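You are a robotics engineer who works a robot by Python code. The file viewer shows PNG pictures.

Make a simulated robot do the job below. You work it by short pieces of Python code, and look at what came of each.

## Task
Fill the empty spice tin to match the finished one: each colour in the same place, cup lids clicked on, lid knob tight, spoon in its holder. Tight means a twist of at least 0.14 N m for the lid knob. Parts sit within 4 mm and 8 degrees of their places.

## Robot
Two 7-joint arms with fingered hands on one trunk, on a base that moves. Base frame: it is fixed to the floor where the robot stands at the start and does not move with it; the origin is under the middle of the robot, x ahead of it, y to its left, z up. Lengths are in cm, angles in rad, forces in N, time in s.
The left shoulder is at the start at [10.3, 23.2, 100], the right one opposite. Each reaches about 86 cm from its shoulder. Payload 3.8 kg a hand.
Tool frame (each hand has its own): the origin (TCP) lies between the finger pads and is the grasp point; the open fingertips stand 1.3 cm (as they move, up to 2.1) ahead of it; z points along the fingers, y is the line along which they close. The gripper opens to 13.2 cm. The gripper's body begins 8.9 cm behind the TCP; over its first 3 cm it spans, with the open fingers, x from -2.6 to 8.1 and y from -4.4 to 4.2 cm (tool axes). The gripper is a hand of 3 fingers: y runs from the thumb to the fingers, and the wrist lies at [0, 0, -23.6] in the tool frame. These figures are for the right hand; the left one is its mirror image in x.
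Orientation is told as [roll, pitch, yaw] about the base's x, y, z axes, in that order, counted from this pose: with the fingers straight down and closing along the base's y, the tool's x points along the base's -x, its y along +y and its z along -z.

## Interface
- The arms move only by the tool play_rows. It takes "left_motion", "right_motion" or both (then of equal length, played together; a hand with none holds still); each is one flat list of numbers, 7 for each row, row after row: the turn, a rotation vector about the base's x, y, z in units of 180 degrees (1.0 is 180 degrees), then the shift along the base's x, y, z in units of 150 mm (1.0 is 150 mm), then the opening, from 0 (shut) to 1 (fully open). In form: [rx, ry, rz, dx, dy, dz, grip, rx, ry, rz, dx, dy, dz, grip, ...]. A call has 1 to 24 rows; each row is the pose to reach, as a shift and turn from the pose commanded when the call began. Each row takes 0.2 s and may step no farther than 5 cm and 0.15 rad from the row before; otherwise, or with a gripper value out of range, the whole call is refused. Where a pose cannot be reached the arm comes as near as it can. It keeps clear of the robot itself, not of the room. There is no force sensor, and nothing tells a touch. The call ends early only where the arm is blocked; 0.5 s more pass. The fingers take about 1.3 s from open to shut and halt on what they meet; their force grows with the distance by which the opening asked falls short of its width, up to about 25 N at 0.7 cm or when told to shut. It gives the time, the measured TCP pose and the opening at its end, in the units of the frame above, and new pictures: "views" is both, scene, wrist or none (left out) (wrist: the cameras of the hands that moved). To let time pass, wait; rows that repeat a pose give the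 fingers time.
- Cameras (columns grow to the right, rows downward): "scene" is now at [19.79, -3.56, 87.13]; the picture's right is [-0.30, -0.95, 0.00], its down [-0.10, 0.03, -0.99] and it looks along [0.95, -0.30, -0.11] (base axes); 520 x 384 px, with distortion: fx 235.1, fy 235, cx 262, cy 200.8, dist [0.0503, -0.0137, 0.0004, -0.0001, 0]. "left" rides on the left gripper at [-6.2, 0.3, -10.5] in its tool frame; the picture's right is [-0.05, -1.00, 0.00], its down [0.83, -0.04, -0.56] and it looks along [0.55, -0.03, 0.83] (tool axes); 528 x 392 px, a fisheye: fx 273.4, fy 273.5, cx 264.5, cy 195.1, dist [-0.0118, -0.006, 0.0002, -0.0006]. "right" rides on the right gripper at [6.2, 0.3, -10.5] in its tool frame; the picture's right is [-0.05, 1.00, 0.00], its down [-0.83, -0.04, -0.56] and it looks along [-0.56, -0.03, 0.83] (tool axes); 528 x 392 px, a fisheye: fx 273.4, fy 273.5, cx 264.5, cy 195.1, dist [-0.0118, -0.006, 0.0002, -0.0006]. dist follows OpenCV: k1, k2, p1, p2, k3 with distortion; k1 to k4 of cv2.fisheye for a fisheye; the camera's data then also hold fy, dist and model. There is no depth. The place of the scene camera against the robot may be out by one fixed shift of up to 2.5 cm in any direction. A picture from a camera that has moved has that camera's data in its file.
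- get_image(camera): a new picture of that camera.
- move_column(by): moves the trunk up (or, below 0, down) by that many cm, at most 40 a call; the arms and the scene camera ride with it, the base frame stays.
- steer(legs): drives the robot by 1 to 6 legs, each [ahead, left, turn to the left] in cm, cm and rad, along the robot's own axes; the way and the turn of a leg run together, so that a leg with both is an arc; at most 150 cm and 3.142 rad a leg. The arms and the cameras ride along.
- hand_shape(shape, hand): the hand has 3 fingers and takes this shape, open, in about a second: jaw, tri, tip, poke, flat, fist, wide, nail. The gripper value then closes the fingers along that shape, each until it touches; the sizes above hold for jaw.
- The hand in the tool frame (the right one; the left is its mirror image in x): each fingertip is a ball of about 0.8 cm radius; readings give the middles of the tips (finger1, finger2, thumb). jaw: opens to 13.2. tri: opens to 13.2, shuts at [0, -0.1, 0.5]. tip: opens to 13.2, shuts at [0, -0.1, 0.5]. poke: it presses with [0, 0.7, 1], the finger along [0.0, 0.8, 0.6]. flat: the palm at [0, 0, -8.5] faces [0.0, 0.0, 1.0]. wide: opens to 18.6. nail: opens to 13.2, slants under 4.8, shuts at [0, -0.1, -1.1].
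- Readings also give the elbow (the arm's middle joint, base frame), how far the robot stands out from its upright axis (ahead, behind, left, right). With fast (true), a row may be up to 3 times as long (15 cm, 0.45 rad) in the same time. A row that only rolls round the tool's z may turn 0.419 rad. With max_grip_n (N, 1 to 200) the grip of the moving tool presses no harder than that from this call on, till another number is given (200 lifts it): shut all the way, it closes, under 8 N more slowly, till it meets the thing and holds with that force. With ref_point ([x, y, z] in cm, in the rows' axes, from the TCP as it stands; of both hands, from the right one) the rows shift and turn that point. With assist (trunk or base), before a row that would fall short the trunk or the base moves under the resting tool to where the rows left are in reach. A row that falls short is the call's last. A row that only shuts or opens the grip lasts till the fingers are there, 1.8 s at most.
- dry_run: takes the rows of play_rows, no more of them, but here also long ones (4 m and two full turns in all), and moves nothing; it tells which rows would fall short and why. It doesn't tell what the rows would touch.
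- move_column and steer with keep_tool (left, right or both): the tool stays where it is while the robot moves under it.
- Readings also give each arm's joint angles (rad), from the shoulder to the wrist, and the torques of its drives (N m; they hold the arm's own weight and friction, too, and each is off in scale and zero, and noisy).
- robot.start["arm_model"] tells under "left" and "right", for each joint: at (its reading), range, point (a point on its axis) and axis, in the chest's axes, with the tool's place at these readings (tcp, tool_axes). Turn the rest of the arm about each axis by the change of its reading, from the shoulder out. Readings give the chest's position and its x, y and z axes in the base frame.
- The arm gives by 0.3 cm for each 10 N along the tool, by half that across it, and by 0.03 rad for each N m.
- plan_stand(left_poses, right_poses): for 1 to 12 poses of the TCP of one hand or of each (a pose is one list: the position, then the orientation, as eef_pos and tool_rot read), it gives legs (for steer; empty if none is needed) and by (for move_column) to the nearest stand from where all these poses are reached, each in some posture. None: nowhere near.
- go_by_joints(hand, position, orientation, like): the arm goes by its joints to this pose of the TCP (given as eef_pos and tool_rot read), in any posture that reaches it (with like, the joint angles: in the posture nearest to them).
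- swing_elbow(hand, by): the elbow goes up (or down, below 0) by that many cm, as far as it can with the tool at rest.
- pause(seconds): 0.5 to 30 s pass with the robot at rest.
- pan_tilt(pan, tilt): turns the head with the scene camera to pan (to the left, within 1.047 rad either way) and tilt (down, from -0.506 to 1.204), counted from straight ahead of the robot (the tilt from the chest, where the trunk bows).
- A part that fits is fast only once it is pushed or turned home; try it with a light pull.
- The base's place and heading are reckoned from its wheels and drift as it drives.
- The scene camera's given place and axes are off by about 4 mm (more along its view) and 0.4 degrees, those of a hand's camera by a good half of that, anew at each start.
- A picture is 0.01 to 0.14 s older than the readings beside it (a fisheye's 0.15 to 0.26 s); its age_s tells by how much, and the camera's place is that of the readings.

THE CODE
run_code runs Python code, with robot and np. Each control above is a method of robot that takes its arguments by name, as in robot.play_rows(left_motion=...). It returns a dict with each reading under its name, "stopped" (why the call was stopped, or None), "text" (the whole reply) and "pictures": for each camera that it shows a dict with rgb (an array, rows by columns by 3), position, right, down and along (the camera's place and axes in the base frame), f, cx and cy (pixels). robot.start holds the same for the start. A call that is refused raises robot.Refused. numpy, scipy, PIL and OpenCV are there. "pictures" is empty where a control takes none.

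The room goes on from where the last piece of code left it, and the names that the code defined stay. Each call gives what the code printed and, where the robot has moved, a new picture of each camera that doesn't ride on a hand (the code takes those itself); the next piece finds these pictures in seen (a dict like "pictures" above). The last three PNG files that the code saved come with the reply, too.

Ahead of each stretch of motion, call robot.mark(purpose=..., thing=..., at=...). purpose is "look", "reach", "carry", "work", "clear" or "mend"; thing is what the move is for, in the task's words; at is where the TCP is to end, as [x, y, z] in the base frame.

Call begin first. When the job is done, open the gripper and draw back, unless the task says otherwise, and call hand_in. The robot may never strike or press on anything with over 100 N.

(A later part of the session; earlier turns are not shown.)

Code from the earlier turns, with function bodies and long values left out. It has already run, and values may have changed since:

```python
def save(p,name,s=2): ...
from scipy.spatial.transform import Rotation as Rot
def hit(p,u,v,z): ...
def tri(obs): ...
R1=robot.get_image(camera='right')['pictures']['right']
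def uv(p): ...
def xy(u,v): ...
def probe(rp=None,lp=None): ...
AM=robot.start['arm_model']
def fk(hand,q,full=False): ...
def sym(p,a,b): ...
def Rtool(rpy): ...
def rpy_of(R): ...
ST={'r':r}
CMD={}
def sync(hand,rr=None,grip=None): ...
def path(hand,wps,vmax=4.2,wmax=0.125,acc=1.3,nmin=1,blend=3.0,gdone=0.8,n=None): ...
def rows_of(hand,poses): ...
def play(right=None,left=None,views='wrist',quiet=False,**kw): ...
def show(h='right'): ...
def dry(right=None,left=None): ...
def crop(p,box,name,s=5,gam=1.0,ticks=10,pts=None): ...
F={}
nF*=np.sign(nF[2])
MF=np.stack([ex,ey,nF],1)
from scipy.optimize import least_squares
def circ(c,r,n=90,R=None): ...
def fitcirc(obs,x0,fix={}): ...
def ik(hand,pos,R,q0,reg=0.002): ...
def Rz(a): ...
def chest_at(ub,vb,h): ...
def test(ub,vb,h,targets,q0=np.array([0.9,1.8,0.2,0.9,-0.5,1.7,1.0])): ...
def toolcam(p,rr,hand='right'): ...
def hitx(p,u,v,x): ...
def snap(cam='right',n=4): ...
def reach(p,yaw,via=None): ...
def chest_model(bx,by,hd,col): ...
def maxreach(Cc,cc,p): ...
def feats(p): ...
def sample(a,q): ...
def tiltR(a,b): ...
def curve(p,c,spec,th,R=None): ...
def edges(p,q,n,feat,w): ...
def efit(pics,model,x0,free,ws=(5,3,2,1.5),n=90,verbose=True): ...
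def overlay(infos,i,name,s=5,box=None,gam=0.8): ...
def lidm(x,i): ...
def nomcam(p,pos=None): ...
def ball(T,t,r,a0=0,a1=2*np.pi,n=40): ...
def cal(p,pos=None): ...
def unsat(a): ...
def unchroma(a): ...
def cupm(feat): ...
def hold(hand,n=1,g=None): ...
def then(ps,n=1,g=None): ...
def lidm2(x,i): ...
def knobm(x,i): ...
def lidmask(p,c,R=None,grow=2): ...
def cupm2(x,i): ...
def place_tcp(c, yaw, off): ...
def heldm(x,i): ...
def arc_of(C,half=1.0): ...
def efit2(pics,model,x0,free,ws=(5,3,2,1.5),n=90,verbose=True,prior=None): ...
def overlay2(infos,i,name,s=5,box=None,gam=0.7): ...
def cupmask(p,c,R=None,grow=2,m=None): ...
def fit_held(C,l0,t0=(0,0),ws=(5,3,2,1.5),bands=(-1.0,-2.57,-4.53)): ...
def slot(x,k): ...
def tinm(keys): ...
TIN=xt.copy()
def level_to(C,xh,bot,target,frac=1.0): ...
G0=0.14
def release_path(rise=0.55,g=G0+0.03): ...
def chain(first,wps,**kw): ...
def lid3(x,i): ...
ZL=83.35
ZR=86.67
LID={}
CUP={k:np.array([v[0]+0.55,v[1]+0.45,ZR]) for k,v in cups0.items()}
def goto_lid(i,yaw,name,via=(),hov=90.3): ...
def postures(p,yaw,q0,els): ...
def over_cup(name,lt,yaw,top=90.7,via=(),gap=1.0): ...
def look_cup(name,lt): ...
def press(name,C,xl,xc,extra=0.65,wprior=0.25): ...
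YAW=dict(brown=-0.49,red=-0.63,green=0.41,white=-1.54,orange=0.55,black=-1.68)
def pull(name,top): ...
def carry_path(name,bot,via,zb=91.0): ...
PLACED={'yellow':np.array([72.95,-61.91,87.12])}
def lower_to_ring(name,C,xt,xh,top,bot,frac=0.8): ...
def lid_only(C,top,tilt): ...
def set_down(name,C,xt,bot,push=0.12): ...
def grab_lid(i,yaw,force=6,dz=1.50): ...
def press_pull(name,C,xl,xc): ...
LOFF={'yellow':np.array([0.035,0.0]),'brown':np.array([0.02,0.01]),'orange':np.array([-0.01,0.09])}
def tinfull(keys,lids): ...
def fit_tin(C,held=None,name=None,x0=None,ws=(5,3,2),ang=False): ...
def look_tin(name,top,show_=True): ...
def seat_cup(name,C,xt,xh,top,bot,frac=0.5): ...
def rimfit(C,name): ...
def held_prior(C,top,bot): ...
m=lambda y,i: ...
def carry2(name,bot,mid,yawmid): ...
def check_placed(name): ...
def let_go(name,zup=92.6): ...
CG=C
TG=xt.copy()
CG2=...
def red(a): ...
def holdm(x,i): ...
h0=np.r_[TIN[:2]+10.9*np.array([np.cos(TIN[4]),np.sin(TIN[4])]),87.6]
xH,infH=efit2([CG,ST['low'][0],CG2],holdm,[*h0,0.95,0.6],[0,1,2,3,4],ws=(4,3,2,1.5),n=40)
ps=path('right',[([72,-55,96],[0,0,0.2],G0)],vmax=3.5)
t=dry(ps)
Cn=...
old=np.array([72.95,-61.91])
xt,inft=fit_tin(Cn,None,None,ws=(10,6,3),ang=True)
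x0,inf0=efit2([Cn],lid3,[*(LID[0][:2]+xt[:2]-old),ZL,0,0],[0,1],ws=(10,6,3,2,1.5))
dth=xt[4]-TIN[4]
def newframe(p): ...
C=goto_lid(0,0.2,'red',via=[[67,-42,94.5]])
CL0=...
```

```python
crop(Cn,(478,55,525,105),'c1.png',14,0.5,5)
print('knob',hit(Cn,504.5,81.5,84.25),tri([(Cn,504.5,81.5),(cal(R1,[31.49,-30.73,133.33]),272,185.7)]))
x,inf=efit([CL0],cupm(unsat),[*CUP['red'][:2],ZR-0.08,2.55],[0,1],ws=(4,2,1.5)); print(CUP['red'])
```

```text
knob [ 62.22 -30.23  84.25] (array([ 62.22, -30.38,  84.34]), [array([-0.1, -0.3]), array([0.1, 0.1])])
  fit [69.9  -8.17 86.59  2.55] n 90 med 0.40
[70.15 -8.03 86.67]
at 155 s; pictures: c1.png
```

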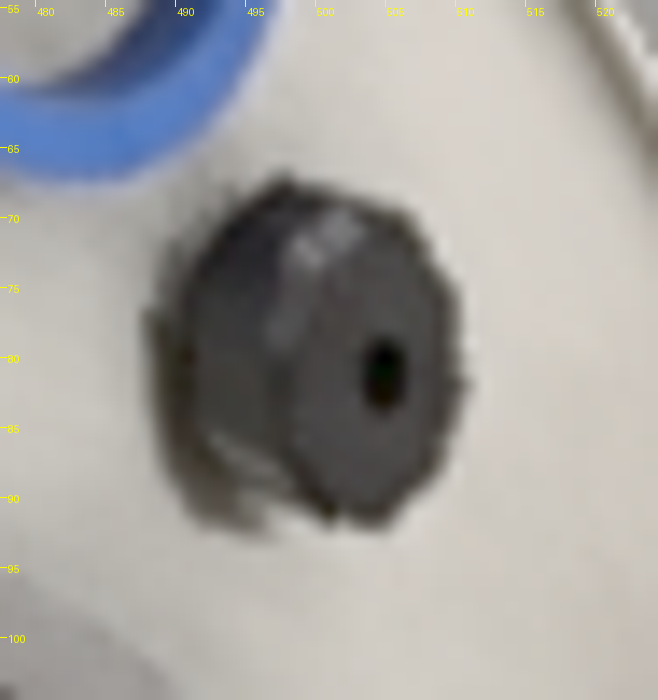

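```python
CUP['red']=np.array([70.08,-7.95,ZR])
lt,ok=grab_lid(0,0.2)
if ok:
    cup=CUP['red']; tgt=place_tcp(cup+[0,0,1.7],0.2,lt); p0=CMD['right']['p']
    robot.mark(purpose='carry',thing='cup lid onto the red cup',at=[float(v) for v in tgt-[0,0,1.5]])
    ps=path('right',[([p0[0],p0[1],96.5],None,0),([tgt[0],tgt[1],96.5],None,0),(tgt,None,0)],vmax=4,acc=1.1,blend=5)
    print([np.round(p,1) for p,_,_ in ps if np.linalg.norm(p[:2]-[64.85,-22.2])<7])
    t=dry(ps); print(len(ps),t.split('\n')[0])
    if t.startswith('every'): play(ps); C,xl,xc=look_cup('red',lt)
```

```text
t 157.3 right pos [59.58, -34.38, 84.88] err [0.07 0.07 0.11] rot [-0.001, 0.004, 0.198] w 0.13 
  tips [[1.2, 0.57, 0.5], [-1.23, 0.65, 0.57], [0.03, -1.34, 0.4]] elbow [44.49, -51.57, 127.26] 
  q [-0.279, 2.347, 0.3, 2.105, -1.187, 0.838, 2.334] tau [8.07, 7.29, 4.24, -1.5, -0.11, -0.16, 0.12]
cam tcp [ 0.08  0.13 -0.07]
  fit [ 59.558 -34.324  83.369   0.      0.   ] n 80 med 0.13
lid in tool [-0.08  0.11  1.4 ]
ok True
[array([ 62. , -28.3,  96.5]), array([ 63.4, -24.6,  96.5]), array([ 64.9, -20.9,  96.5]), array([ 66.4, -17.2,  96.5])]
15 right hand would fall short: row 9, 10, 11, 12, 13, 14, 15 (row 9: joint 2 at its end (1 is at the shoulder); short by 1.0 cm and 0.0 rad; another posture of the arm reaches the last pose; with assist the robot looks for a place from which the rows are in reach)
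at 157 s; pictures: scene, c3.png
```

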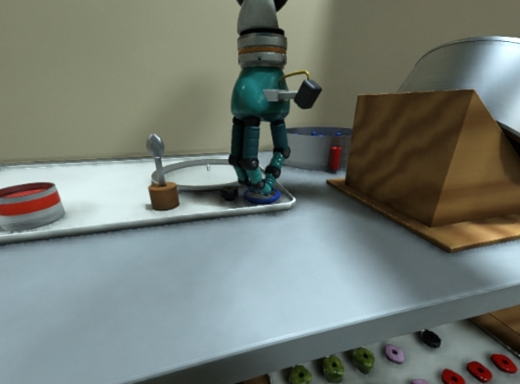

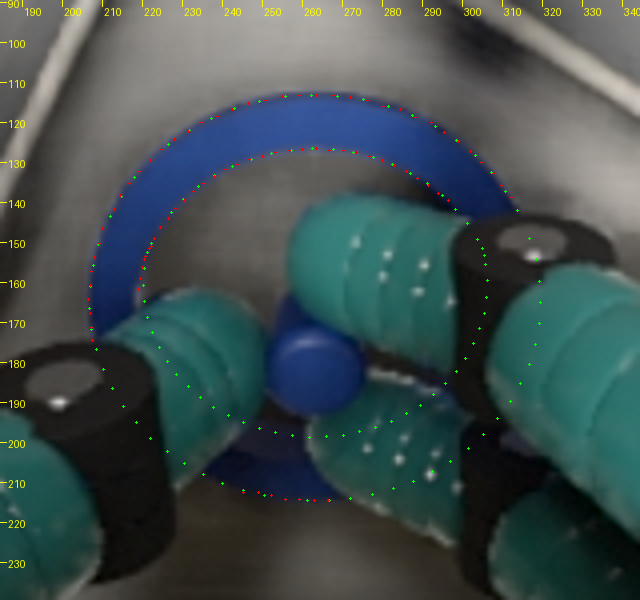

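```python
p0=CMD['right']['p']
for via,yw in [([[p0[0],p0[1],90.7],[73,-27,90.7],[74,-14,90.7]],0.2),([[p0[0],p0[1],90.7],[73,-27,90.7],[74,-14,90.7]],0.6),([[p0[0],p0[1],90.7],[78,-27,90.7],[78,-14,90.7]],0.2),([[p0[0],p0[1],90.7],[57,-22,90.7],[62,-11,90.7]],0.2)]:
    tgt=place_tcp(cup+[0,0,1.7],yw,lt)
    ps=path('right',[(v,None,0) for v in via]+[([tgt[0],tgt[1],90.7],[0,0,yw],0),(tgt,None,0),(tgt-[0,0,2.2],None,0)],vmax=4,acc=1.3,blend=4)
    print(len(ps),dry(ps).split('\n')[0])
rr=ST['r']; Cc=np.array(rr['chest axes']).T; cc=np.array(rr['chest position'])
print('lid0'); postures(p0,0.2,rr['right_joint angles'],[127,124,121,118,115,112,109])
print('red'); postures(tgt,0.2,[0.8,2,-0.3,1.3,-1.2,1.3,2.4],[128,125,122,119,116,113,110,107])
```

```text
14 right hand would fall short: row 8, 9, 10, 11, 12, 13, 14 (row 8: joint 1, 2 at its end (1 is at the shoulder); short by 2.4 cm and 0.0 rad; another posture of the arm reaches the last pose; with assist the robot looks for a place from which the rows are in reach)
16 right hand would fall short: row 8, 9, 10, 11, 12, 13, 14, 15, 16 (row 8: joint 1, 2 at its end (1 is at the shoulder); short by 1.3 cm and 0.0 rad; another posture of the arm reaches the last pose; with assist the robot looks for a place from which the rows are in reach)
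16 right hand would fall short: row 8, 9, 10, 11, 12, 13, 14, 15, 16 (row 8: joint 2 at its end (1 is at the shoulder); short by 2.1 cm and 0.0 rad; another posture of the arm reaches the last pose; with assist the robot looks for a place from which the rows are in reach)
14 right hand would fall short: row 8, 9, 10, 11, 12, 13, 14 (row 8: joint 2 at its end (1 is at the shoulder); short by 0.8 cm and 0.0 rad; another posture of the arm reaches the last pose; with assist the robot looks for a place from which the rows are in reach)
lid0
   127 [-0.29  2.32  0.33  2.11 -1.22  0.86  2.35] el [ 44.29 -52.27 127.  ] err 0.00 
   124 [-0.47  2.21  0.58  2.1  -1.32  1.    2.4 ] el [ 44.06 -54.78 124.  ] err 0.00 
   121 [-0.83  2.12  0.99  2.08 -1.41  1.12  2.43] el [ 43.8  -56.57 121.  ] err 0.00 
   118 [-1.44  2.09  1.64  2.07 -1.51  1.24  2.45] el [ 43.49 -57.82 118.  ] err 0.00 LIMIT
   115 [-1.99  2.13  2.23  2.09 -1.6   1.35  2.45] el [ 43.14 -58.6  115.  ] err 0.00 LIMIT
   112 [-2.28  2.21  2.57  2.1  -1.67  1.46  2.44] el [ 42.75 -58.96 112.  ] err 0.00 LIMIT
   109 [-2.42  2.3   2.77  2.11 -1.73  1.57  2.43] el [ 42.35 -58.94 109.  ] err 0.00 LIMIT
red
   128 [-0.5   3.29  0.4   1.28 -0.16  0.96  1.98] el [ 48.29 -22.55 128.  ] err 0.00 LIMIT
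   125 [-0.69  3.06  0.86  1.27 -0.73  1.1   2.3 ] el [ 51.95 -28.9  125.  ] err 0.00 LIMIT
   122 [-0.84  2.97  1.15  1.27 -1.    1.22  2.41] el [ 53.53 -31.5  122.  ] err 0.00 LIMIT
   119 [-0.99  2.94  1.4   1.26 -1.2   1.35  2.48] el [ 54.5  -33.02 119.  ] err 0.00 LIMIT
   116 [-1.13  2.93  1.64  1.26 -1.38  1.46  2.51] el [ 55.07 -33.85 116.  ] err 0.00 LIMIT
   113 [-1.26  2.95  1.86  1.27 -1.54  1.58  2.53] el [ 55.33 -34.13 113.  ] err 0.00 LIMIT
   110 [-1.38  2.99  2.08  1.27 -1.69  1.7   2.52] el [ 55.3  -33.89 110.  ] err 0.00 LIMIT
   107 [-1.49  3.06  2.28  1.27 -1.86  1.82  2.5 ] el [ 54.97 -33.11 107.  ] err 0.00 LIMIT
at 157 s; pictures: scene
```

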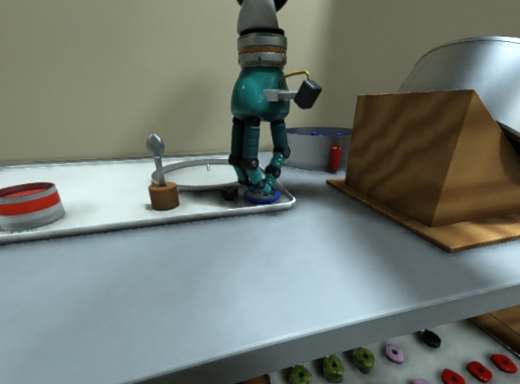

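```python
RG=np.array(AM['right']['range'])
def solve(p,R,q0,ez=None,w=0.02):
    def res(q):
        a,A,pts=fk('right',q,True); r_=np.r_[Cc@a+cc-p,30*Rot.from_matrix(Cc@A@R.T).as_rotvec(),w*(q-q0)]
        return r_ if ez is None else np.r_[r_,0.3*((Cc@pts[3]+cc)[2]-ez)]
    s=least_squares(res,np.array(q0,float)); return s.x
def sweep(q0,q1,n=11,show_=True):
    o=[]
    for t in np.linspace(0,1,n):
        a,A,pts=fk('right',q0+(q1-q0)*t,True); a=Cc@a+cc; A=Cc@A; el=Cc@pts[3]+cc
        o.append(np.r_[a,np.degrees(np.arccos(-A[2,2])),el])
    o=np.array(o)
    if show_: print(np.round(o,1))
    return o
qn=np.array(rr['right_joint angles']); R_=Rtool([0,0,0.2])
for zs in (97,):
  qa=solve(np.r_[p0[:2],zs],R_,qn,ez=131); print('start',qa)
  for ez in (128,125,122,119,116,113):
    qb=solve(np.array([70.1,-8.1,zs]),R_,np.array([2.0,1.3,-1.5,1.3,-1.2,1.4,2.4]),ez=ez); o=sweep(qa,qb,show_=False)
    print(ez,qb,'z %.1f..%.1f'%(o[:,2].min(),o[:,2].max()),'tilt %.0f'%o[:,3].max(),'mid',o[3,:3],o[5,:3],o[7,:3])
print('same place')
for ez in (128,125,122,119,116):
    qb=solve(np.r_[p0[:2],97],R_,np.array([1.8,1.9,-1.6,2.1,-1.4,1.3,2.4]),ez=ez); o=sweep(qa,qb,show_=False)
    print(ez,qb,'z %.1f..%.1f'%(o[:,2].min(),o[:,2].max()),'tilt %.0f'%o[:,3].max(),'mid',o[3,:3],o[5,:3],o[7,:3])
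```

```text
start [ 0.25  2.34  0.11  2.08 -0.94  1.16  2.2 ]
128 [ 2.46  0.88 -2.03  1.45 -0.95  1.26  2.47] z 91.3..97.4 tilt 33 mid [ 64.95 -34.38  94.86] [ 66.86 -25.61  91.93] [ 66.91 -15.31  91.26]
125 [ 2.33  0.92 -1.8   1.45 -1.1   1.38  2.54] z 91.9..97.6 tilt 29 mid [ 65.22 -35.45  95.49] [ 67.6  -27.9   92.63] [ 68.29 -17.77  91.93]
122 [ 2.2   0.93 -1.59  1.45 -1.23  1.49  2.59] z 92.4..97.7 tilt 26 mid [ 65.36 -36.22  95.98] [ 68.05 -29.65  93.17] [ 69.21 -19.77  92.39]
119 [ 2.07  0.93 -1.38  1.45 -1.35  1.6   2.63] z 92.7..97.8 tilt 23 mid [ 65.46 -36.8   96.35] [ 68.35 -31.02  93.58] [ 69.86 -21.39  92.69]
116 [ 1.96  0.9  -1.19  1.45 -1.46  1.72  2.64] z 92.9..97.9 tilt 21 mid [ 65.55 -37.25  96.62] [ 68.59 -32.11  93.87] [ 70.37 -22.71  92.86]
113 [ 1.85  0.85 -1.01  1.45 -1.57  1.83  2.65] z 92.9..98.0 tilt 19 mid [ 65.65 -37.63  96.83] [ 68.84 -33.02  94.06] [ 70.83 -23.81  92.92]
same place
128 [ 6.46  2.21 -6.03  2.08 -1.04  1.27  2.28] z 91.9..100.5 tilt 45 mid [ 59.32 -41.56  97.21] [ 55.82 -25.72  94.  ] [ 50.77 -19.26  92.26]
125 [ 6.27  2.1  -5.76  2.07 -1.12  1.38  2.34] z 93.5..100.3 tilt 39 mid [ 59.54 -41.8   97.58] [ 56.93 -28.67  94.48] [ 53.43 -22.99  93.48]
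122 [ 2.4   1.83 -1.86  2.18 -1.27  1.5   2.41] z 96.0..98.3 tilt 8 mid [ 59.73 -39.76  98.04] [ 59.48 -39.34  96.87] [ 59.36 -37.09  96.  ]
119 [ 1.48  1.81 -0.85  2.16 -1.26  1.6   2.44] z 96.9..98.0 tilt 3 mid [ 59.31 -37.79  97.97] [ 59.1  -38.13  97.58] [ 59.09 -37.22  97.05]
116 [-2.06  2.13  2.7   2.07 -1.41  1.71  2.44] z 93.6..97.0 tilt 7 mid [ 56.6  -28.83  93.93] [ 55.78 -27.19  93.61] [ 56.57 -28.08  94.42]
at 157 s; pictures: none, as the robot has not moved
```

```python
ps=path('right',[([p0[0],p0[1],100],None,0)],vmax=4,acc=1.1); t=dry(ps); print(t.split('\n')[0])
if t.startswith('every'):
    rr=play(ps); Cc=np.array(rr['chest axes']).T; cc=np.array(rr['chest position']); qa=np.array(rr['right_joint angles'])
    for ez in (122,118,115):
        qb=solve(np.array([71.5,-8.3,99]),R_,np.array([2.0,0.9,-1.3,1.3,-1.3,1.6,2.6]),ez=ez); print(qb); sweep(qa,qb)
    C=cal(snap(n=2)); print(lid_only(C,lt,(0,0)))
```

```text
every row is in reach
t 159.2 right pos [59.6, -34.43, 99.98] err [ 0.09  0.02 -0.02] rot [0.001, 0.004, 0.198] w 0.13 
  tips [[1.2, 0.53, 0.51], [-1.31, 0.83, 0.51], [0.02, -1.05, 0.32]] elbow [39.37, -55.98, 127.7] 
  q [0.251, 2.192, 0.284, 2.037, -1.0, 1.382, 2.265] tau [6.64, 12.84, 5.67, -2.66, 0.01, -0.15, 0.02]
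[ 2.2   0.93 -1.54  1.37 -1.24  1.56  2.54]
[[ 59.6 -34.5 100.    0.8  39.2 -55.9 127.7]
 [ 61.8 -36.3 100.1   6.8  38.7 -58.6 124.5]
 [ 63.8 -36.8  99.3  13.1  39.4 -60.1 120.8]
 [ 65.6 -35.7  97.8  18.7  41.2 -60.4 117.2]
 [ 67.2 -33.   96.2  22.9  44.  -59.3 114.2]
 [ 68.5 -29.1  94.9  25.4  47.4 -57.1 112.3]
 [ 69.5 -24.4  94.2  25.7  50.9 -53.7 111.6]
 [ 70.  -19.5  94.2  23.3  54.  -49.5 112.4]
 [ 70.4 -14.9  94.9  18.2  56.4 -44.7 114.5]
 [ 70.8 -11.2  96.4  10.4  57.6 -39.7 117.8]
 [ 71.5  -8.3  99.    0.7  57.4 -34.7 122. ]]
[ 2.04  0.9  -1.26  1.37 -1.4   1.71  2.58]
[[ 59.6 -34.5 100.    0.8  39.2 -55.9 127.7]
 [ 61.9 -36.5 100.3   6.   38.8 -58.5 124.4]
 [ 63.9 -37.3  99.7  11.4  39.4 -60.1 120.7]
 [ 65.8 -36.7  98.3  16.1  41.1 -60.4 117. ]
 [ 67.6 -34.6  96.8  19.7  43.8 -59.6 113.8]
 [ 69.1 -31.1  95.5  21.9  47.  -57.4 111.5]
 [ 70.3 -26.7  94.7  22.2  50.5 -54.2 110.3]
 [ 71.  -21.7  94.6  20.4  53.7 -50.1 110.5]
 [ 71.3 -16.8  95.3  16.1  56.3 -45.3 111.9]
 [ 71.4 -12.2  96.7   9.3  58.  -40.1 114.5]
 [ 71.5  -8.3  99.    0.7  58.4 -34.8 118. ]]
[ 1.93  0.86 -1.06  1.37 -1.53  1.83  2.59]
[[ 59.6 -34.5 100.    0.8  39.2 -55.9 127.7]
 [ 62.  -36.6 100.5   5.6  38.8 -58.6 124.3]
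 [ 64.1 -37.7  99.9  10.4  39.5 -60.1 120.5]
 [ 66.  -37.4  98.7  14.6  41.2 -60.5 116.6]
 [ 67.8 -35.6  97.1  17.8  43.7 -59.6 113.3]
 [ 69.4 -32.4  95.8  19.8  46.9 -57.6 110.7]
 [ 70.7 -28.1  94.9  20.1  50.3 -54.3 109.1]
 [ 71.6 -23.1  94.8  18.5  53.6 -50.1 108.8]
 [ 71.9 -17.9  95.4  14.7  56.4 -45.2 109.8]
 [ 71.9 -12.9  96.8   8.5  58.2 -39.9 111.9]
 [ 71.5  -8.3  99.    0.7  58.9 -34.3 115. ]]
[-0.11  0.18  1.4 ]
at 159 s; pictures: scene
```

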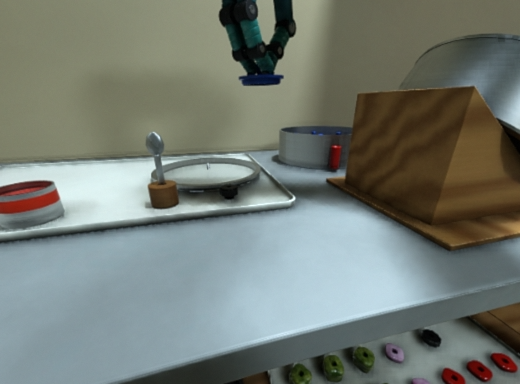

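```python
cFl=F['knob']-1.3*nF+[0.1,0.3,0]
OBS=np.concatenate([circ(cFl,r_,60,MF) for r_ in(10.1,7,4)]+[np.linspace([54.9,-49,97.4],[40,-43.3,97.4],10)])
def clear(q):
    a,A,pts=fk('right',q,True); pts=(Cc@pts.T).T+cc
    L=np.concatenate([np.linspace(pts[1],pts[3],12),np.linspace(pts[3],pts[5],12)])
    return np.linalg.norm(L[:,None]-OBS[None],axis=2).min()
print('now',clear(qa))
for p in [(60,-33,100),(62,-30,101),(64,-26,101),(66,-20,102),(71.5,-8.3,102),(71.5,-8.3,106)]:
    for ez in (130,127,124,121):
        best=None
        for j1 in (1.4,2.0,2.6):
            q0=np.array([j1,1.6,0.55-j1,1.9,-1.2,1.5,2.4]); qb=solve(np.array(p),R_,q0,ez=ez)
            a,A,pts=fk('right',qb,True)
            if (qb>RG[:,0]).all() and (qb<RG[:,1]).all() and qb[1]<2.0 and np.linalg.norm(Cc@a+cc-p)<0.1: best=qb; break
        if best is None: continue
        o=sweep(qa,best,show_=False); c=min(clear(qa+(best-qa)*t) for t in np.linspace(0,1,11))
        print(p,ez,best,'minz %.1f tilt %.0f elbow clear %.1f'%(o[:,2].min(),o[:,3].max(),c),'mid',o[5,:3])
tg=place_tcp(cup+[0,0,1.7],0.2,lt)
for via in ([[66,-36,100],[74,-25,97]],[[56,-38,102],[64,-36,100],[70,-20,98]],[[62,-28,104],[68,-15,100]]):
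    print(dry(path('right',[(v,None,0) for v in via]+[([tg[0],tg[1],95],None,0),(tg,None,0)],vmax=4,acc=1.3)).split('\n')[0])
```

```text
now 20.757054293002973
(60, -33, 100) 124 [ 2.71  1.77 -2.1   2.12 -1.2   1.52  2.41] minz 98.3 tilt 9 elbow clear 17.1 mid [ 60.35 -37.01  98.75]
(60, -33, 100) 121 [ 2.01  1.78 -1.32  2.13 -1.21  1.62  2.45] minz 99.3 tilt 5 elbow clear 16.5 mid [ 59.84 -37.42  99.7 ]
(62, -30, 101) 127 [ 2.77  1.62 -2.19  2.03 -1.13  1.45  2.41] minz 97.8 tilt 14 elbow clear 16.4 mid [ 61.37 -34.27  98.  ]
(62, -30, 101) 124 [ 2.42  1.66 -1.77  2.04 -1.18  1.55  2.46] minz 98.7 tilt 10 elbow clear 16.3 mid [ 61.18 -35.74  98.95]
(62, -30, 101) 121 [ 2.02  1.66 -1.29  2.04 -1.21  1.66  2.5 ] minz 99.4 tilt 8 elbow clear 15.6 mid [ 60.89 -36.35  99.64]
(64, -26, 101) 130 [ 2.79  1.44 -2.27  1.94 -1.05  1.34  2.4 ] minz 96.5 tilt 19 elbow clear 15.3 mid [ 62.19 -30.73  96.74]
(64, -26, 101) 127 [ 2.57  1.5  -1.98  1.94 -1.12  1.45  2.46] minz 97.4 tilt 16 elbow clear 15.4 mid [ 62.35 -32.77  97.66]
(64, -26, 101) 124 [ 2.31  1.53 -1.64  1.95 -1.18  1.55  2.51] minz 98.2 tilt 13 elbow clear 15.1 mid [ 62.3  -34.17  98.43]
(64, -26, 101) 121 [ 2.05  1.52 -1.31  1.95 -1.24  1.66  2.55] minz 98.7 tilt 11 elbow clear 14.3 mid [ 62.15 -35.01  98.98]
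(66, -20, 102) 130 [ 2.63  1.28 -2.06  1.79 -1.02  1.37  2.46] minz 96.7 tilt 23 elbow clear 14.0 mid [ 63.48 -28.74  96.85]
(66, -20, 102) 127 [ 2.45  1.32 -1.8   1.8  -1.11  1.48  2.53] minz 97.4 tilt 20 elbow clear 13.8 mid [ 63.78 -30.68  97.59]
(66, -20, 102) 124 [ 2.26  1.33 -1.54  1.8  -1.19  1.59  2.57] minz 98.0 tilt 17 elbow clear 13.4 mid [ 63.87 -32.11  98.17]
(66, -20, 102) 121 [ 2.08  1.32 -1.29  1.8  -1.26  1.7   2.61] minz 98.4 tilt 15 elbow clear 12.7 mid [ 63.87 -33.14  98.59]
(71.5, -8.3, 102) 130 [ 2.55  0.86 -2.07  1.33 -0.85  1.36  2.37] minz 94.0 tilt 35 elbow clear 10.4 mid [ 66.83 -24.02  94.39]
(71.5, -8.3, 102) 127 [ 2.41  0.91 -1.82  1.33 -1.03  1.47  2.46] minz 94.9 tilt 30 elbow clear 10.4 mid [ 67.94 -26.66  95.27]
(71.5, -8.3, 102) 124 [ 2.28  0.92 -1.58  1.33 -1.18  1.59  2.51] minz 95.6 tilt 27 elbow clear 10.2 mid [ 68.63 -28.71  95.95]
(71.5, -8.3, 102) 121 [ 2.15  0.91 -1.36  1.33 -1.31  1.7   2.55] minz 96.0 tilt 24 elbow clear 9.3 mid [ 69.12 -30.36  96.46]
(71.5, -8.3, 106) 130 [ 2.54  0.88 -1.94  1.26 -0.9   1.5   2.38] minz 96.1 tilt 33 elbow clear 10.6 mid [ 67.78 -25.58  96.1 ]
(71.5, -8.3, 106) 127 [ 2.4   0.91 -1.68  1.26 -1.07  1.61  2.46] minz 97.0 tilt 29 elbow clear 10.5 mid [ 68.72 -27.96  97.01]
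(71.5, -8.3, 106) 124 [ 2.27  0.91 -1.44  1.26 -1.22  1.73  2.51] minz 97.7 tilt 26 elbow clear 10.2 mid [ 69.35 -29.82  97.71]
(71.5, -8.3, 106) 121 [ 2.14  0.88 -1.21  1.26 -1.37  1.85  2.54] minz 98.1 tilt 23 elbow clear 9.1 mid [ 69.84 -31.35  98.23]
right hand would fall short: row 7, 8, 9, 10, 11, 12, 13, 14 (row 7: joint 2 at its end (1 is at the shoulder); short by 0.5 cm and 0.0 rad; another posture of the arm reaches the last pose; with assist the robot looks for a place from which the rows are in reach)
right hand would fall short: row 9, 10, 11, 12, 13, 14, 15 (row 9: joint 2 at its end (1 is at the shoulder); short by 0.4 cm and 0.0 rad; another posture of the arm reaches the last pose; with assist the robot looks for a place from which the rows are in reach)
right hand would fall short: row 7, 8, 9, 10, 11, 12 (row 7: joint 2 at its end (1 is at the shoulder); short by 4.1 cm and 0.0 rad; another posture of the arm reaches the last pose; with assist the robot looks for a place from which the rows are in reach)
at 159 s; pictures: scene
```

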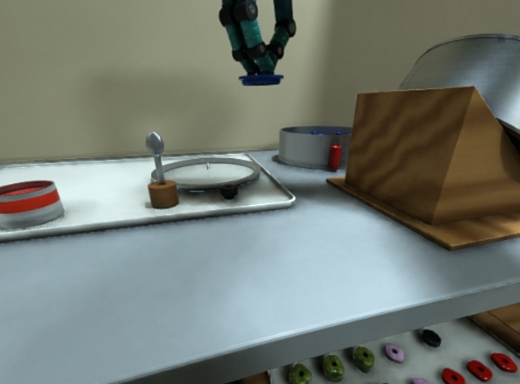

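```python
qb=solve(np.array([64,-26,100.5]),R_,np.array([2.13,1.52,-1.42,1.95,-1.22,1.62,2.53]),ez=122)
rr=robot.go_by_joints(hand='right',position=[64,-26,100.5],orientation=[0,0,0.2],like=[float(v) for v in qb]); ST['r']=rr
CMD['right']={'p':np.array([64,-26,100.5]),'R':Rtool([0,0,0.2]),'g':0.0}; print(rr['stopped']); show()
C=cal(snap(n=2)); lt2=lid_only(C,lt,(0,0)); print(lt2,C['tcp_cam']-C['tcp'])
tg=place_tcp(cup+[0,0,1.7],0.4,lt2)
ps=path('right',[([tg[0],tg[1],97],[0,0,0.4],0),(tg,None,0)],vmax=4,acc=1.1,blend=5); t=dry(ps+[(tg-[0,0,2.2],ps[-1][1],0)]); print(t.split('\n')[0])
if t.startswith('every') and not rr['stopped'] and np.linalg.norm(lt2-lt)<0.35:
    play(ps); C,xl,xc=look_cup('red',lt2)
```

```text
Traceback (most recent call last):
  File "code84", line 3, in <module>
    rr=robot.go_by_joints(hand='right',position=[64,-26,100.5],orientation=[0,0,0.2],like=[float(v) for v in qb]); ST['r']=rr
Refused: it found no way there; nothing moved
at 159 s; pictures: scene
```

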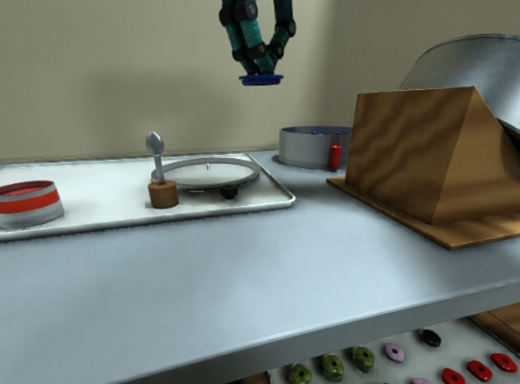

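```python
done=False
for p,ez,j1 in [((66,-20,103),124,2.2),((64,-26,103),124,2.2),((62,-30,102),122,2.0),((60,-33,101),121,1.8),((60,-33,100),120,1.5)]:
    qb=solve(np.array(p),R_,np.array([j1,1.6,0.65-j1,1.95,-1.2,1.6,2.5]),ez=ez); o=sweep(qa,qb,show_=False); c=min(clear(qa+(qb-qa)*t) for t in np.linspace(0,1,11))
    print(p,qb,'minz %.1f tilt %.0f clear %.1f'%(o[:,2].min(),o[:,3].max(),c))
    if c<12.5 or o[:,2].min()<97.5 or qb[1]>2.0: continue
    try:
        rr=robot.go_by_joints(hand='right',position=[float(v) for v in p],orientation=[0,0,0.2],like=[float(v) for v in qb]); ST['r']=rr
        CMD['right']={'p':np.array(p,float),'R':Rtool([0,0,0.2]),'g':0.0}; print(rr['stopped']); show(); done=True; break
    except robot.Refused as e: print('refused',e)
```

```text
(66, -20, 103) [ 2.26  1.33 -1.51  1.78 -1.18  1.62  2.58] minz 98.6 tilt 17 clear 13.4
refused it found no way there; nothing moved
(64, -26, 103) [ 2.3   1.52 -1.57  1.92 -1.17  1.62  2.51] minz 99.4 tilt 13 clear 15.1
refused it found no way there; nothing moved
(62, -30, 102) [ 2.14  1.66 -1.4   2.03 -1.19  1.66  2.49] minz 99.8 tilt 8 clear 15.8
refused it found no way there; nothing moved
(60, -33, 101) [ 2.    1.78 -1.27  2.11 -1.19  1.66  2.45] minz 100.0 tilt 5 clear 16.5
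refused it found no way there; nothing moved
(60, -33, 100) [ 1.8   1.77 -1.08  2.12 -1.21  1.66  2.47] minz 99.5 tilt 4 clear 16.0
refused it found no way there; nothing moved
at 159 s; pictures: scene
```

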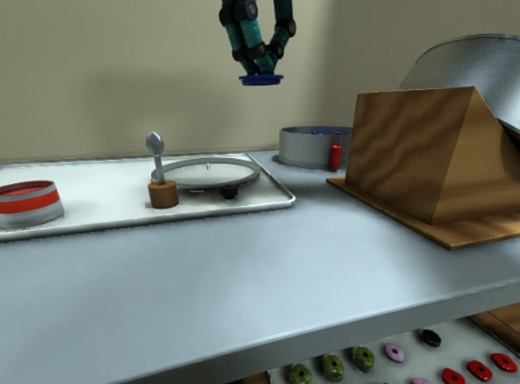

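```python
def track(p,q,els):
    q=np.array(q)
    for ez in els:
        for k in range(3): q=solve(np.array(p),R_,q,ez=ez,w=0.1)
        a,A,pts=fk('right',q,True); print('  ',ez,q,(Cc@pts[3]+cc).round(1),'clear %.1f'%clear(q),'LIMIT' if ((q<RG[:,0])|(q>RG[:,1])).any() else '')
    return q
a1=np.array(AM['right']['axis'][0])
for j2 in np.arange(1.9,2.3,0.05):
    q=qa.copy(); q[1]=j2; m=AM['right']; a3=Rot.from_rotvec(np.array(m['axis'][1])*(j2-m['at'][1])).apply(m['axis'][2]); print(round(j2,2),np.degrees(np.arccos(abs(a3@a1)/np.linalg.norm(a3)/np.linalg.norm(a1))).round(1),end='; ')
print()
for p in [(59.5,-34.45,100),(59,-36.5,100),(58,-39,100)]:
    print(p); track(p,qa,[127.5,126,124,122,120,118,116,114])
```

```text
1.9 1.7; 1.95 4.5; 2.0 7.4; 2.05 10.3; 2.1 13.1; 2.15 16.0; 2.2 18.9; 2.25 21.7; 
(59.5, -34.45, 100)
   127.5 [ 0.25  2.18  0.29  2.04 -1.01  1.39  2.27] [ 39.2 -56.1 127.5] clear 20.6 
   126 [ 0.16  2.13  0.42  2.04 -1.05  1.44  2.31] [ 39.8 -56.8 126. ] clear 19.9 
   124 [-0.09  2.06  0.71  2.02 -1.11  1.51  2.34] [ 40.5 -57.6 124. ] clear 18.8 
   122 [-0.65  2.02  1.3   2.   -1.18  1.59  2.38] [ 41.2 -58.1 122. ] clear 17.9 
   120 [-1.4   2.03  2.08  2.01 -1.27  1.66  2.4 ] [ 41.9 -58.4 120. ] clear 17.1 LIMIT
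   118 [-1.82  2.08  2.54  2.03 -1.33  1.74  2.43] [ 42.6 -58.5 118. ] clear 15.7 LIMIT
   116 [-2.    2.14  2.76  2.04 -1.37  1.81  2.44] [ 43.2 -58.3 116. ] clear 14.3 LIMIT
   114 [-2.09  2.21  2.9   2.05 -1.41  1.88  2.46] [ 43.8 -58.  114. ] clear 12.5 LIMIT
(59, -36.5, 100)
   127.5 [ 0.49  2.18  0.04  2.07 -1.01  1.39  2.22] [ 37.6 -57.1 127.5] clear 20.7 
   126 [ 0.47  2.12  0.09  2.07 -1.04  1.44  2.26] [ 38.2 -57.9 126. ] clear 19.9 
   124 [ 0.39  2.04  0.22  2.07 -1.09  1.51  2.29] [ 38.9 -58.7 124. ] clear 18.7 
   122 [-0.01  1.98  0.67  2.04 -1.14  1.58  2.33] [ 39.6 -59.2 122. ] clear 17.7 
   120 [-1.81  1.98  2.48  2.04 -1.29  1.67  2.36] [ 40.3 -59.6 120. ] clear 17.6 LIMIT
   118 [-2.21  2.04  2.91  2.07 -1.33  1.74  2.38] [ 41.  -59.7 118. ] clear 16.2 LIMIT
   116 [-2.29  2.11  3.04  2.07 -1.37  1.81  2.4 ] [ 41.6 -59.6 116. ] clear 14.7 LIMIT
   114 [-2.31  2.18  3.11  2.07 -1.4   1.88  2.41] [ 42.2 -59.3 114. ] clear 13.0 LIMIT
(58, -39, 100)
   127.5 [ 0.8   2.19 -0.29  2.12 -1.01  1.39  2.16] [ 35.4 -58.2 127.5] clear 20.7 
   126 [ 0.88  2.14 -0.33  2.12 -1.05  1.44  2.19] [ 35.9 -59.  126. ] clear 20.2 
   124 [ 1.05  2.07 -0.45  2.13 -1.09  1.51  2.23] [ 36.6 -59.9 124. ] clear 19.1 
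   122 [ 1.48  2.01 -0.83  2.16 -1.15  1.59  2.27] [ 37.4 -60.6 122. ] clear 18.1 
   120 [ 2.57  1.99 -1.91  2.17 -1.25  1.66  2.3 ] [ 38.1 -61.  120. ] clear 17.6 
   118 [ 3.25  2.03 -2.56  2.14 -1.32  1.74  2.32] [ 38.7 -61.1 118. ] clear 16.7 LIMIT
   116 [ 3.49  2.1  -2.75  2.13 -1.36  1.81  2.34] [ 39.3 -61.  116. ] clear 15.2 LIMIT
   114 [ 3.61  2.16 -2.83  2.12 -1.39  1.88  2.35] [ 39.9 -60.8 114. ] clear 13.7 LIMIT
at 159 s; pictures: none, as the robot has not moved
```

```python
pX=np.array([57.8,-39.8,100.5]); track(pX,qa,[127.5,125,123,122,121,120,119])
robot.mark(purpose='mend',thing='arm posture, to reach the red cup with its lid',at=[float(v) for v in pX])
ps=path('right',[(pX,None,0)],vmax=3,acc=1.0); t=dry(ps); print(t.split('\n')[0])
if t.startswith('every'):
    rr=play(ps); ez=rr['right_elbow'][2]
    rr=robot.swing_elbow(hand='right',by=float(121.3-ez)); ST['r']=rr; print(rr['stopped']); show()
    C=cal(snap(n=2)); lt2=lid_only(C,lt,(0,0)); print(lt2,C['tcp_cam']-C['tcp'])
    tg=place_tcp(cup+[0,0,1.7],0.4,lt2)
    ps=path('right',[([tg[0],tg[1],97],[0,0,0.4],0),(tg,None,0)],vmax=4,acc=1.1,blend=5); t=dry(ps+[(tg-[0,0,2.2],ps[-1][1],0)]); print(t.split('\n')[0])
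```

```text
127.5 [ 0.88  2.2  -0.37  2.12 -1.    1.4   2.13] [ 34.7 -58.4 127.5] clear 20.8 
   125 [ 1.07  2.11 -0.49  2.13 -1.07  1.49  2.19] [ 35.5 -59.7 125. ] clear 19.8 
   123 [ 1.35  2.05 -0.72  2.14 -1.12  1.57  2.23] [ 36.3 -60.5 123. ] clear 18.7 
   122 [ 1.6   2.03 -0.95  2.15 -1.15  1.6   2.25] [ 36.7 -60.9 122. ] clear 18.3 
   121 [ 1.98  2.01 -1.31  2.16 -1.19  1.64  2.26] [ 37.1 -61.1 121. ] clear 18.0 
   120 [ 2.43  2.01 -1.75  2.17 -1.23  1.68  2.28] [ 37.4 -61.3 120. ] clear 17.6 
   119 [ 2.81  2.02 -2.12  2.16 -1.27  1.71  2.29] [ 37.7 -61.4 119. ] clear 17.2 
every row is in reach
t 160.7 right pos [57.89, -39.89, 100.49] err [ 0.09 -0.09 -0.01] rot [0.001, 0.004, 0.198] w 0.13 
  tips [[1.2, 0.53, 0.51], [-1.31, 0.83, 0.51], [0.02, -1.05, 0.32]] elbow [40.18, -61.63, 113.78] 
  q [0.456, 1.698, 0.398, 2.084, -1.257, 1.888, 2.356] tau [6.07, 16.35, 6.52, -1.27, 0.02, -0.01, -0.01]
None
t 163.1 right pos [57.89, -39.89, 100.5] err [ 0.09 -0.09  0.  ] rot [-0.001, 0.004, 0.198] w 0.13 
  tips [[1.2, 0.53, 0.51], [-1.31, 0.83, 0.51], [0.02, -1.05, 0.32]] elbow [37.42, -61.2, 120.14] 
  q [-0.688, 1.861, 1.358, 2.037, -1.211, 1.669, 2.271] tau [5.57, 4.81, 6.35, -1.47, 0.04, -0.03, 0.06]
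[-0.1   0.19  1.4 ] [ 0.16  0.15 -0.02]
right hand would fall short: row 8, 9, 10, 11, 12, 13, 14, 15 (row 8: joint 2 at its end (1 is at the shoulder); short by 2.2 cm and 0.017 rad; another posture of the arm reaches the last pose; with assist the robot looks for a place from which the rows are in reach)
at 163 s; pictures: scene
```

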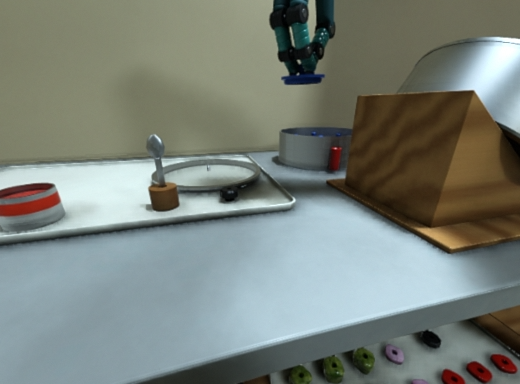

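```python
rr=robot.swing_elbow(hand='right',by=-6.0); ST['r']=rr; print(rr['stopped']); show()
ps=path('right',[([63,-28,103],None,0),([tg[0],tg[1]-3,101],[0,0,0.4],0),([tg[0],tg[1],94],None,0),(tg,None,0)],vmax=4,acc=1.1,blend=5); t=dry(ps+[(tg-[0,0,2.2],ps[-1][1],0)]); print(len(ps),t.split('\n')[0])
```

```text
None
t 165.2 right pos [57.9, -39.91, 100.44] err [ 0.1  -0.11 -0.06] rot [0.001, 0.004, 0.198] w 0.12 
  tips [[1.2, 0.53, 0.51], [-1.31, 0.83, 0.51], [0.02, -1.05, 0.32]] elbow [40.16, -61.61, 114.36] 
  q [0.429, 1.71, 0.412, 2.082, -1.251, 1.871, 2.349] tau [5.53, 16.92, 6.89, -1.14, 0.13, -0.03, 0.14]
14 every row is in reach
at 165 s; pictures: scene
```

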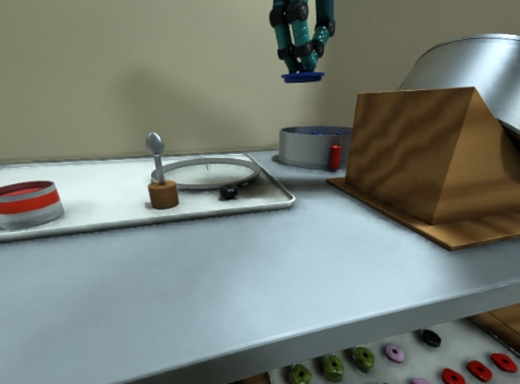

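```python
robot.mark(purpose='carry',thing='cup lid onto the red cup',at=[float(v) for v in tg-[0,0,1.5]])
play(ps); C,xl,xc=look_cup('red',lt2)
```

```text
t 168.9 right pos [70.06, -8.0, 89.65] err [ 0.    0.16 -0.12] rot [0.004, 0.001, 0.396] w 0.12 
  tips [[1.2, 0.53, 0.51], [-1.31, 0.83, 0.51], [0.02, -1.05, 0.32]] elbow [59.05, -35.7, 111.56] 
  q [1.815, 0.876, -1.178, 1.494, -1.569, 1.635, 2.457] tau [17.72, 7.01, 7.74, 0.29, 0.06, -0.12, 0.14]
cam tcp [ 0.06  0.18 -0.16]
  fit [70.025 -7.958 88.54  -0.038  0.007] n 84 med 0.19
lid in tool [-0.05  0.2   1.23] tilt [-2.16  0.4 ] level fit [70.03 -7.96 88.51]
  fit [70.147 -8.059 86.67 ] n 100 med 0.31
cup [70.15 -8.06 86.67] was [70.08 -7.95 86.67] cup-lid [ 0.12 -0.1 ] gap 1.8695520878641076
at 169 s; pictures: scene, c1.png, c2.png
```

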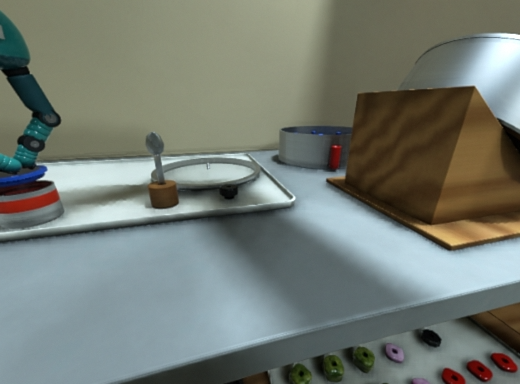

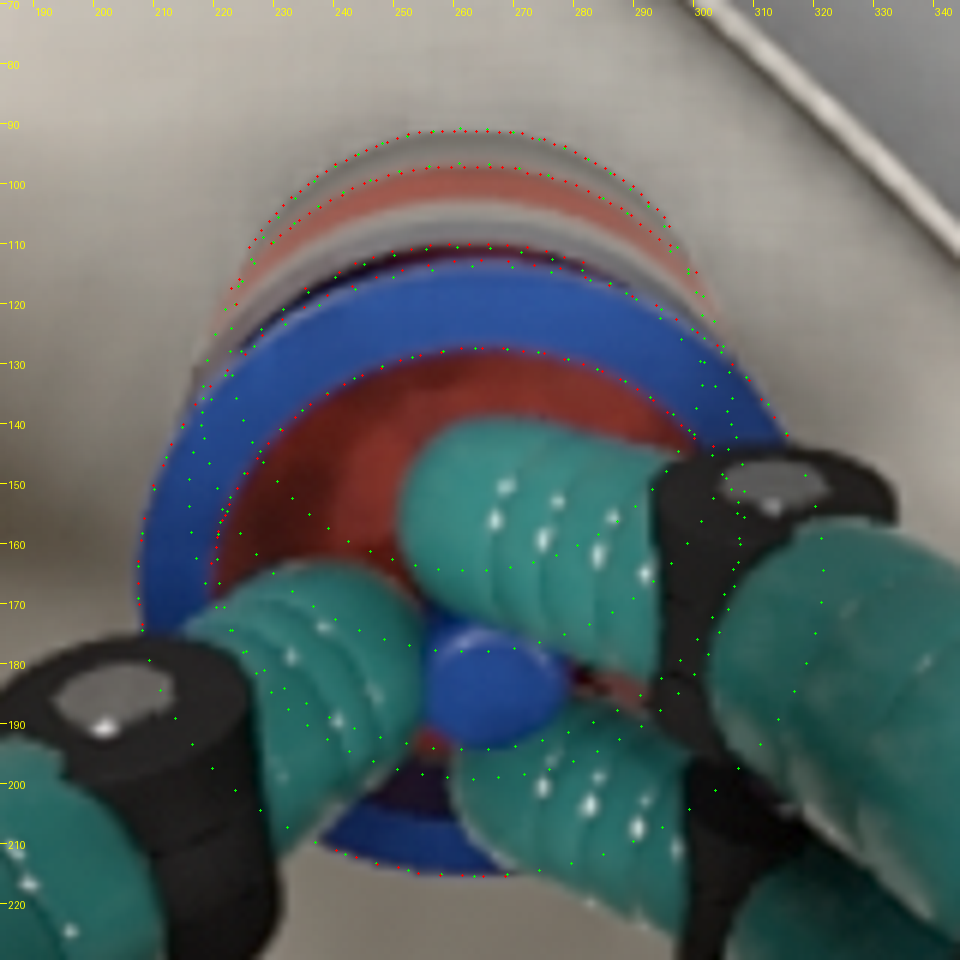

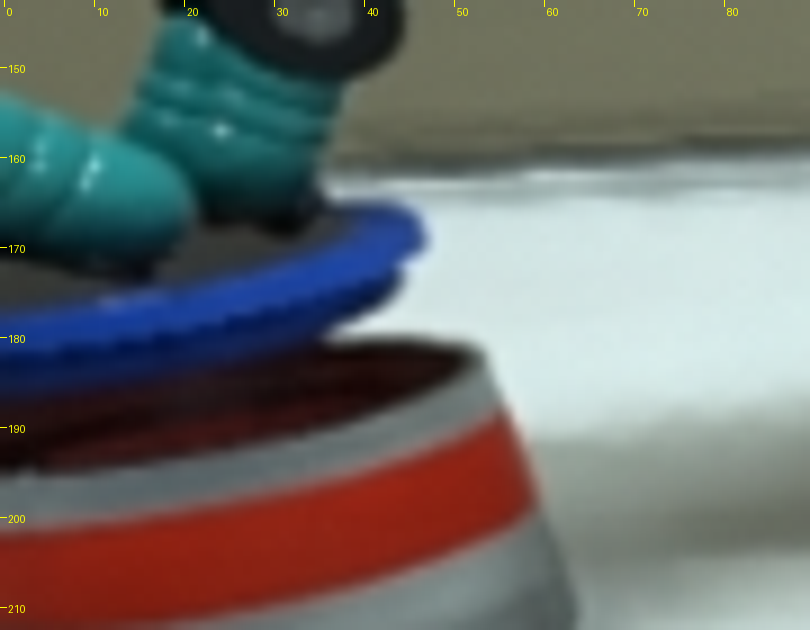

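```python
CUP['red']=np.array([70.14,-8.04,ZR])
top,bot=press_pull('red',C,xl,xc)
if bot is not None:
    top0,bot0=top.copy(),bot.copy(); p0=CMD['right']['p']; s=slot(TIN,'red'); h=place_tcp([s[0],s[1],91.0],YAW['red'],bot)
    ps=path('right',[([p0[0]+1,p0[1]-1,101.5],None,0),([73,-35,102],[0,0,-0.2],0),([h[0]+1,h[1]+3,102],[0,0,YAW['red']],0),(h,None,0)],vmax=4.2,acc=1.0,blend=5)
    print(len(ps),dry(ps[:-3]+[ps[-1]]+[(h-[0,0,8.3],ps[-1][1],0)]).split('\n')[0])
```

```text
t 170.6 right pos [70.26, -8.2, 88.03] err [0.08 0.04 0.5 ] rot [0.009, -0.005, 0.399] w 0.21 
  tips [[1.29, 0.49, 0.39], [-1.19, 0.69, 0.56], [0.02, -1.05, 0.32]] elbow [58.93, -35.97, 110.76] 
  q [1.787, 0.874, -1.187, 1.497, -1.593, 1.604, 2.454] tau [11.16, 4.32, 2.53, 0.58, 0.22, -0.22, 0.15]
cam tcp [0.05 0.15 0.56] dtau [-6.56 -2.69 -5.21  0.29  0.16 -0.1   0.01]
  fit [70.166 -8.039 86.301 -0.008  0.003] n 170 med 0.23
held: top in tool [-0.06  0.19  1.23] bottom in tool [-0.02  0.14  5.48] tilt deg [-0.43  0.18]
give 0.50 lid top 86.80
t 171.8 right pos [70.28, -8.15, 90.12] err [ 0.1   0.09 -0.01] rot [0.003, 0.001, 0.398] w 0.16 
  tips [[1.17, 0.52, 0.49], [-1.19, 0.69, 0.56], [0.02, -1.05, 0.32]] elbow [58.68, -35.99, 111.46] 
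  q [1.82, 0.881, -1.171, 1.494, -1.564, 1.644, 2.456] tau [18.7, 6.71, 8.04, -0.18, 0.08, -0.06, 0.02]
  fit [70.14  -8.011 88.878 -0.032  0.002] n 172 med 0.25
held: top in tool [-0.05  0.22  1.26] bottom in tool [-0.    0.09  5.5 ] tilt deg [-1.85  0.13]
20 every row is in reach
at 172 s; pictures: scene, c3.png, c1.png, c2.png
```

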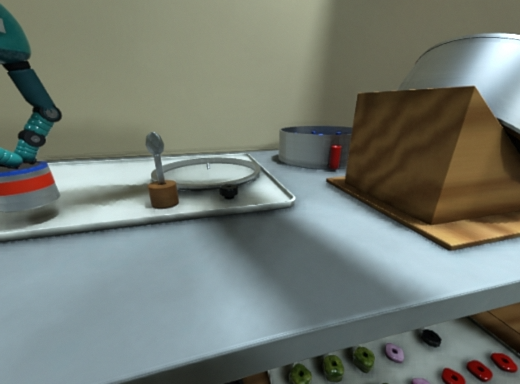

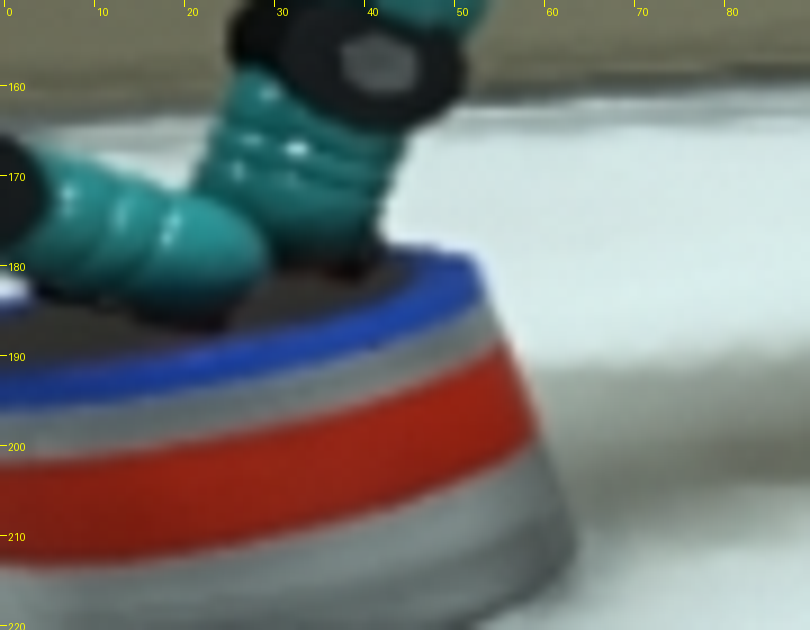

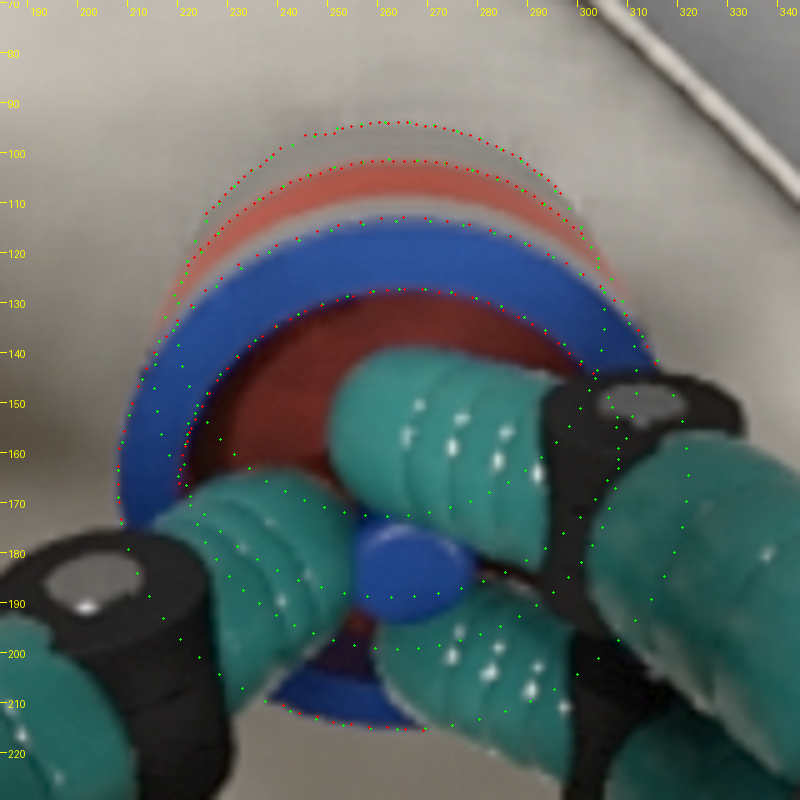

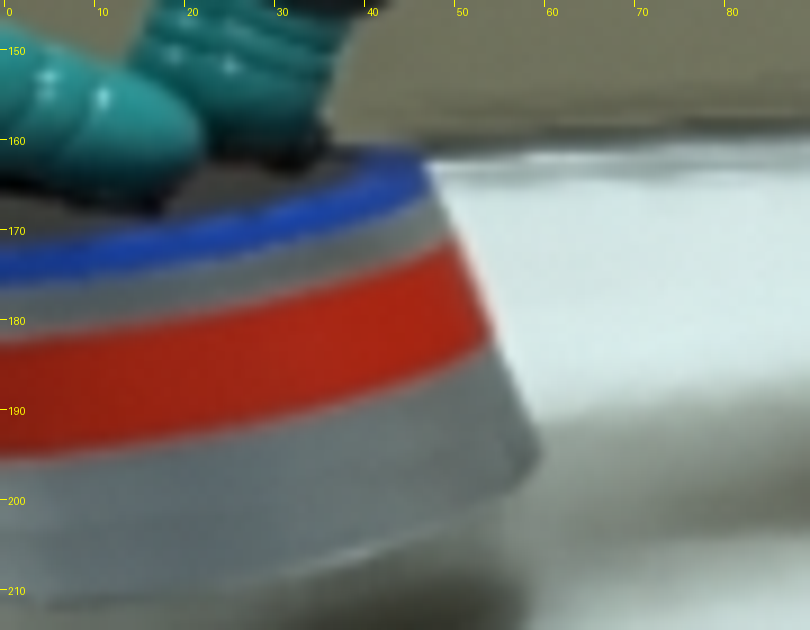

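```python
ps=path('right',[([p0[0]+1,p0[1]-1,101.5],None,0),([73,-35,102],[0,0,-0.2],0),([h[0],h[1],100.5],[0,0,YAW['red']],0)],vmax=4.2,acc=1.0,blend=5)
t=dry(ps); print(t.split('\n')[0])
if t.startswith('every'):
    rr=play(ps); Cc=np.array(rr['chest axes']).T; cc=np.array(rr['chest position']); print('clear',clear(np.array(rr['right_joint angles'])))
    C,xt,xh,top,bot=look_tin('red',top0)
    xh,top,bot=held_prior(C,top0,bot0); print('seat - bottom',slot(xt,'red')-(C['tcp']+C['Rt']@bot),np.degrees(xh[3:]))
```

```text
every row is in reach
t 176.1 right pos [67.39, -58.59, 100.42] err [ 0.01 -0.02 -0.08] rot [-0.001, -0.003, -0.631] w 0.13 
  tips [[1.17, 0.52, 0.49], [-1.17, 0.82, 0.41], [-0.03, -0.9, 0.29]] elbow [37.86, -60.8, 120.95] 
  q [1.581, 1.993, -1.173, 1.457, -1.257, 1.63, 2.372] tau [5.89, 10.63, 7.18, -1.31, 0.11, -0.01, -0.01]
clear 17.849253343901392
cam tcp [ 0.1   0.05 -0.13]
  fit [ 67.461 -58.333  99.654  -0.038   0.018] n 138 med 0.24
held: top in tool [0.07 0.24 0.85] bottom in tool [0.05 0.07 5.09] tilt deg [-2.19  1.06]
  fit [ 72.716 -61.832  89.696   9.805   2.58   83.8     3.012] n 266 med 0.22
tin shift [-0.13  0.08 -0.  ]
seat - cup bottom [ -0.08   0.07 -11.61]
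lid in tool now [-0.04  0.24  1.26] was [-0.05  0.22  1.26]
seat - bottom [ -0.13   0.07 -11.2 ] [-1.21  1.62]
at 176 s; pictures: scene, c1.png
```

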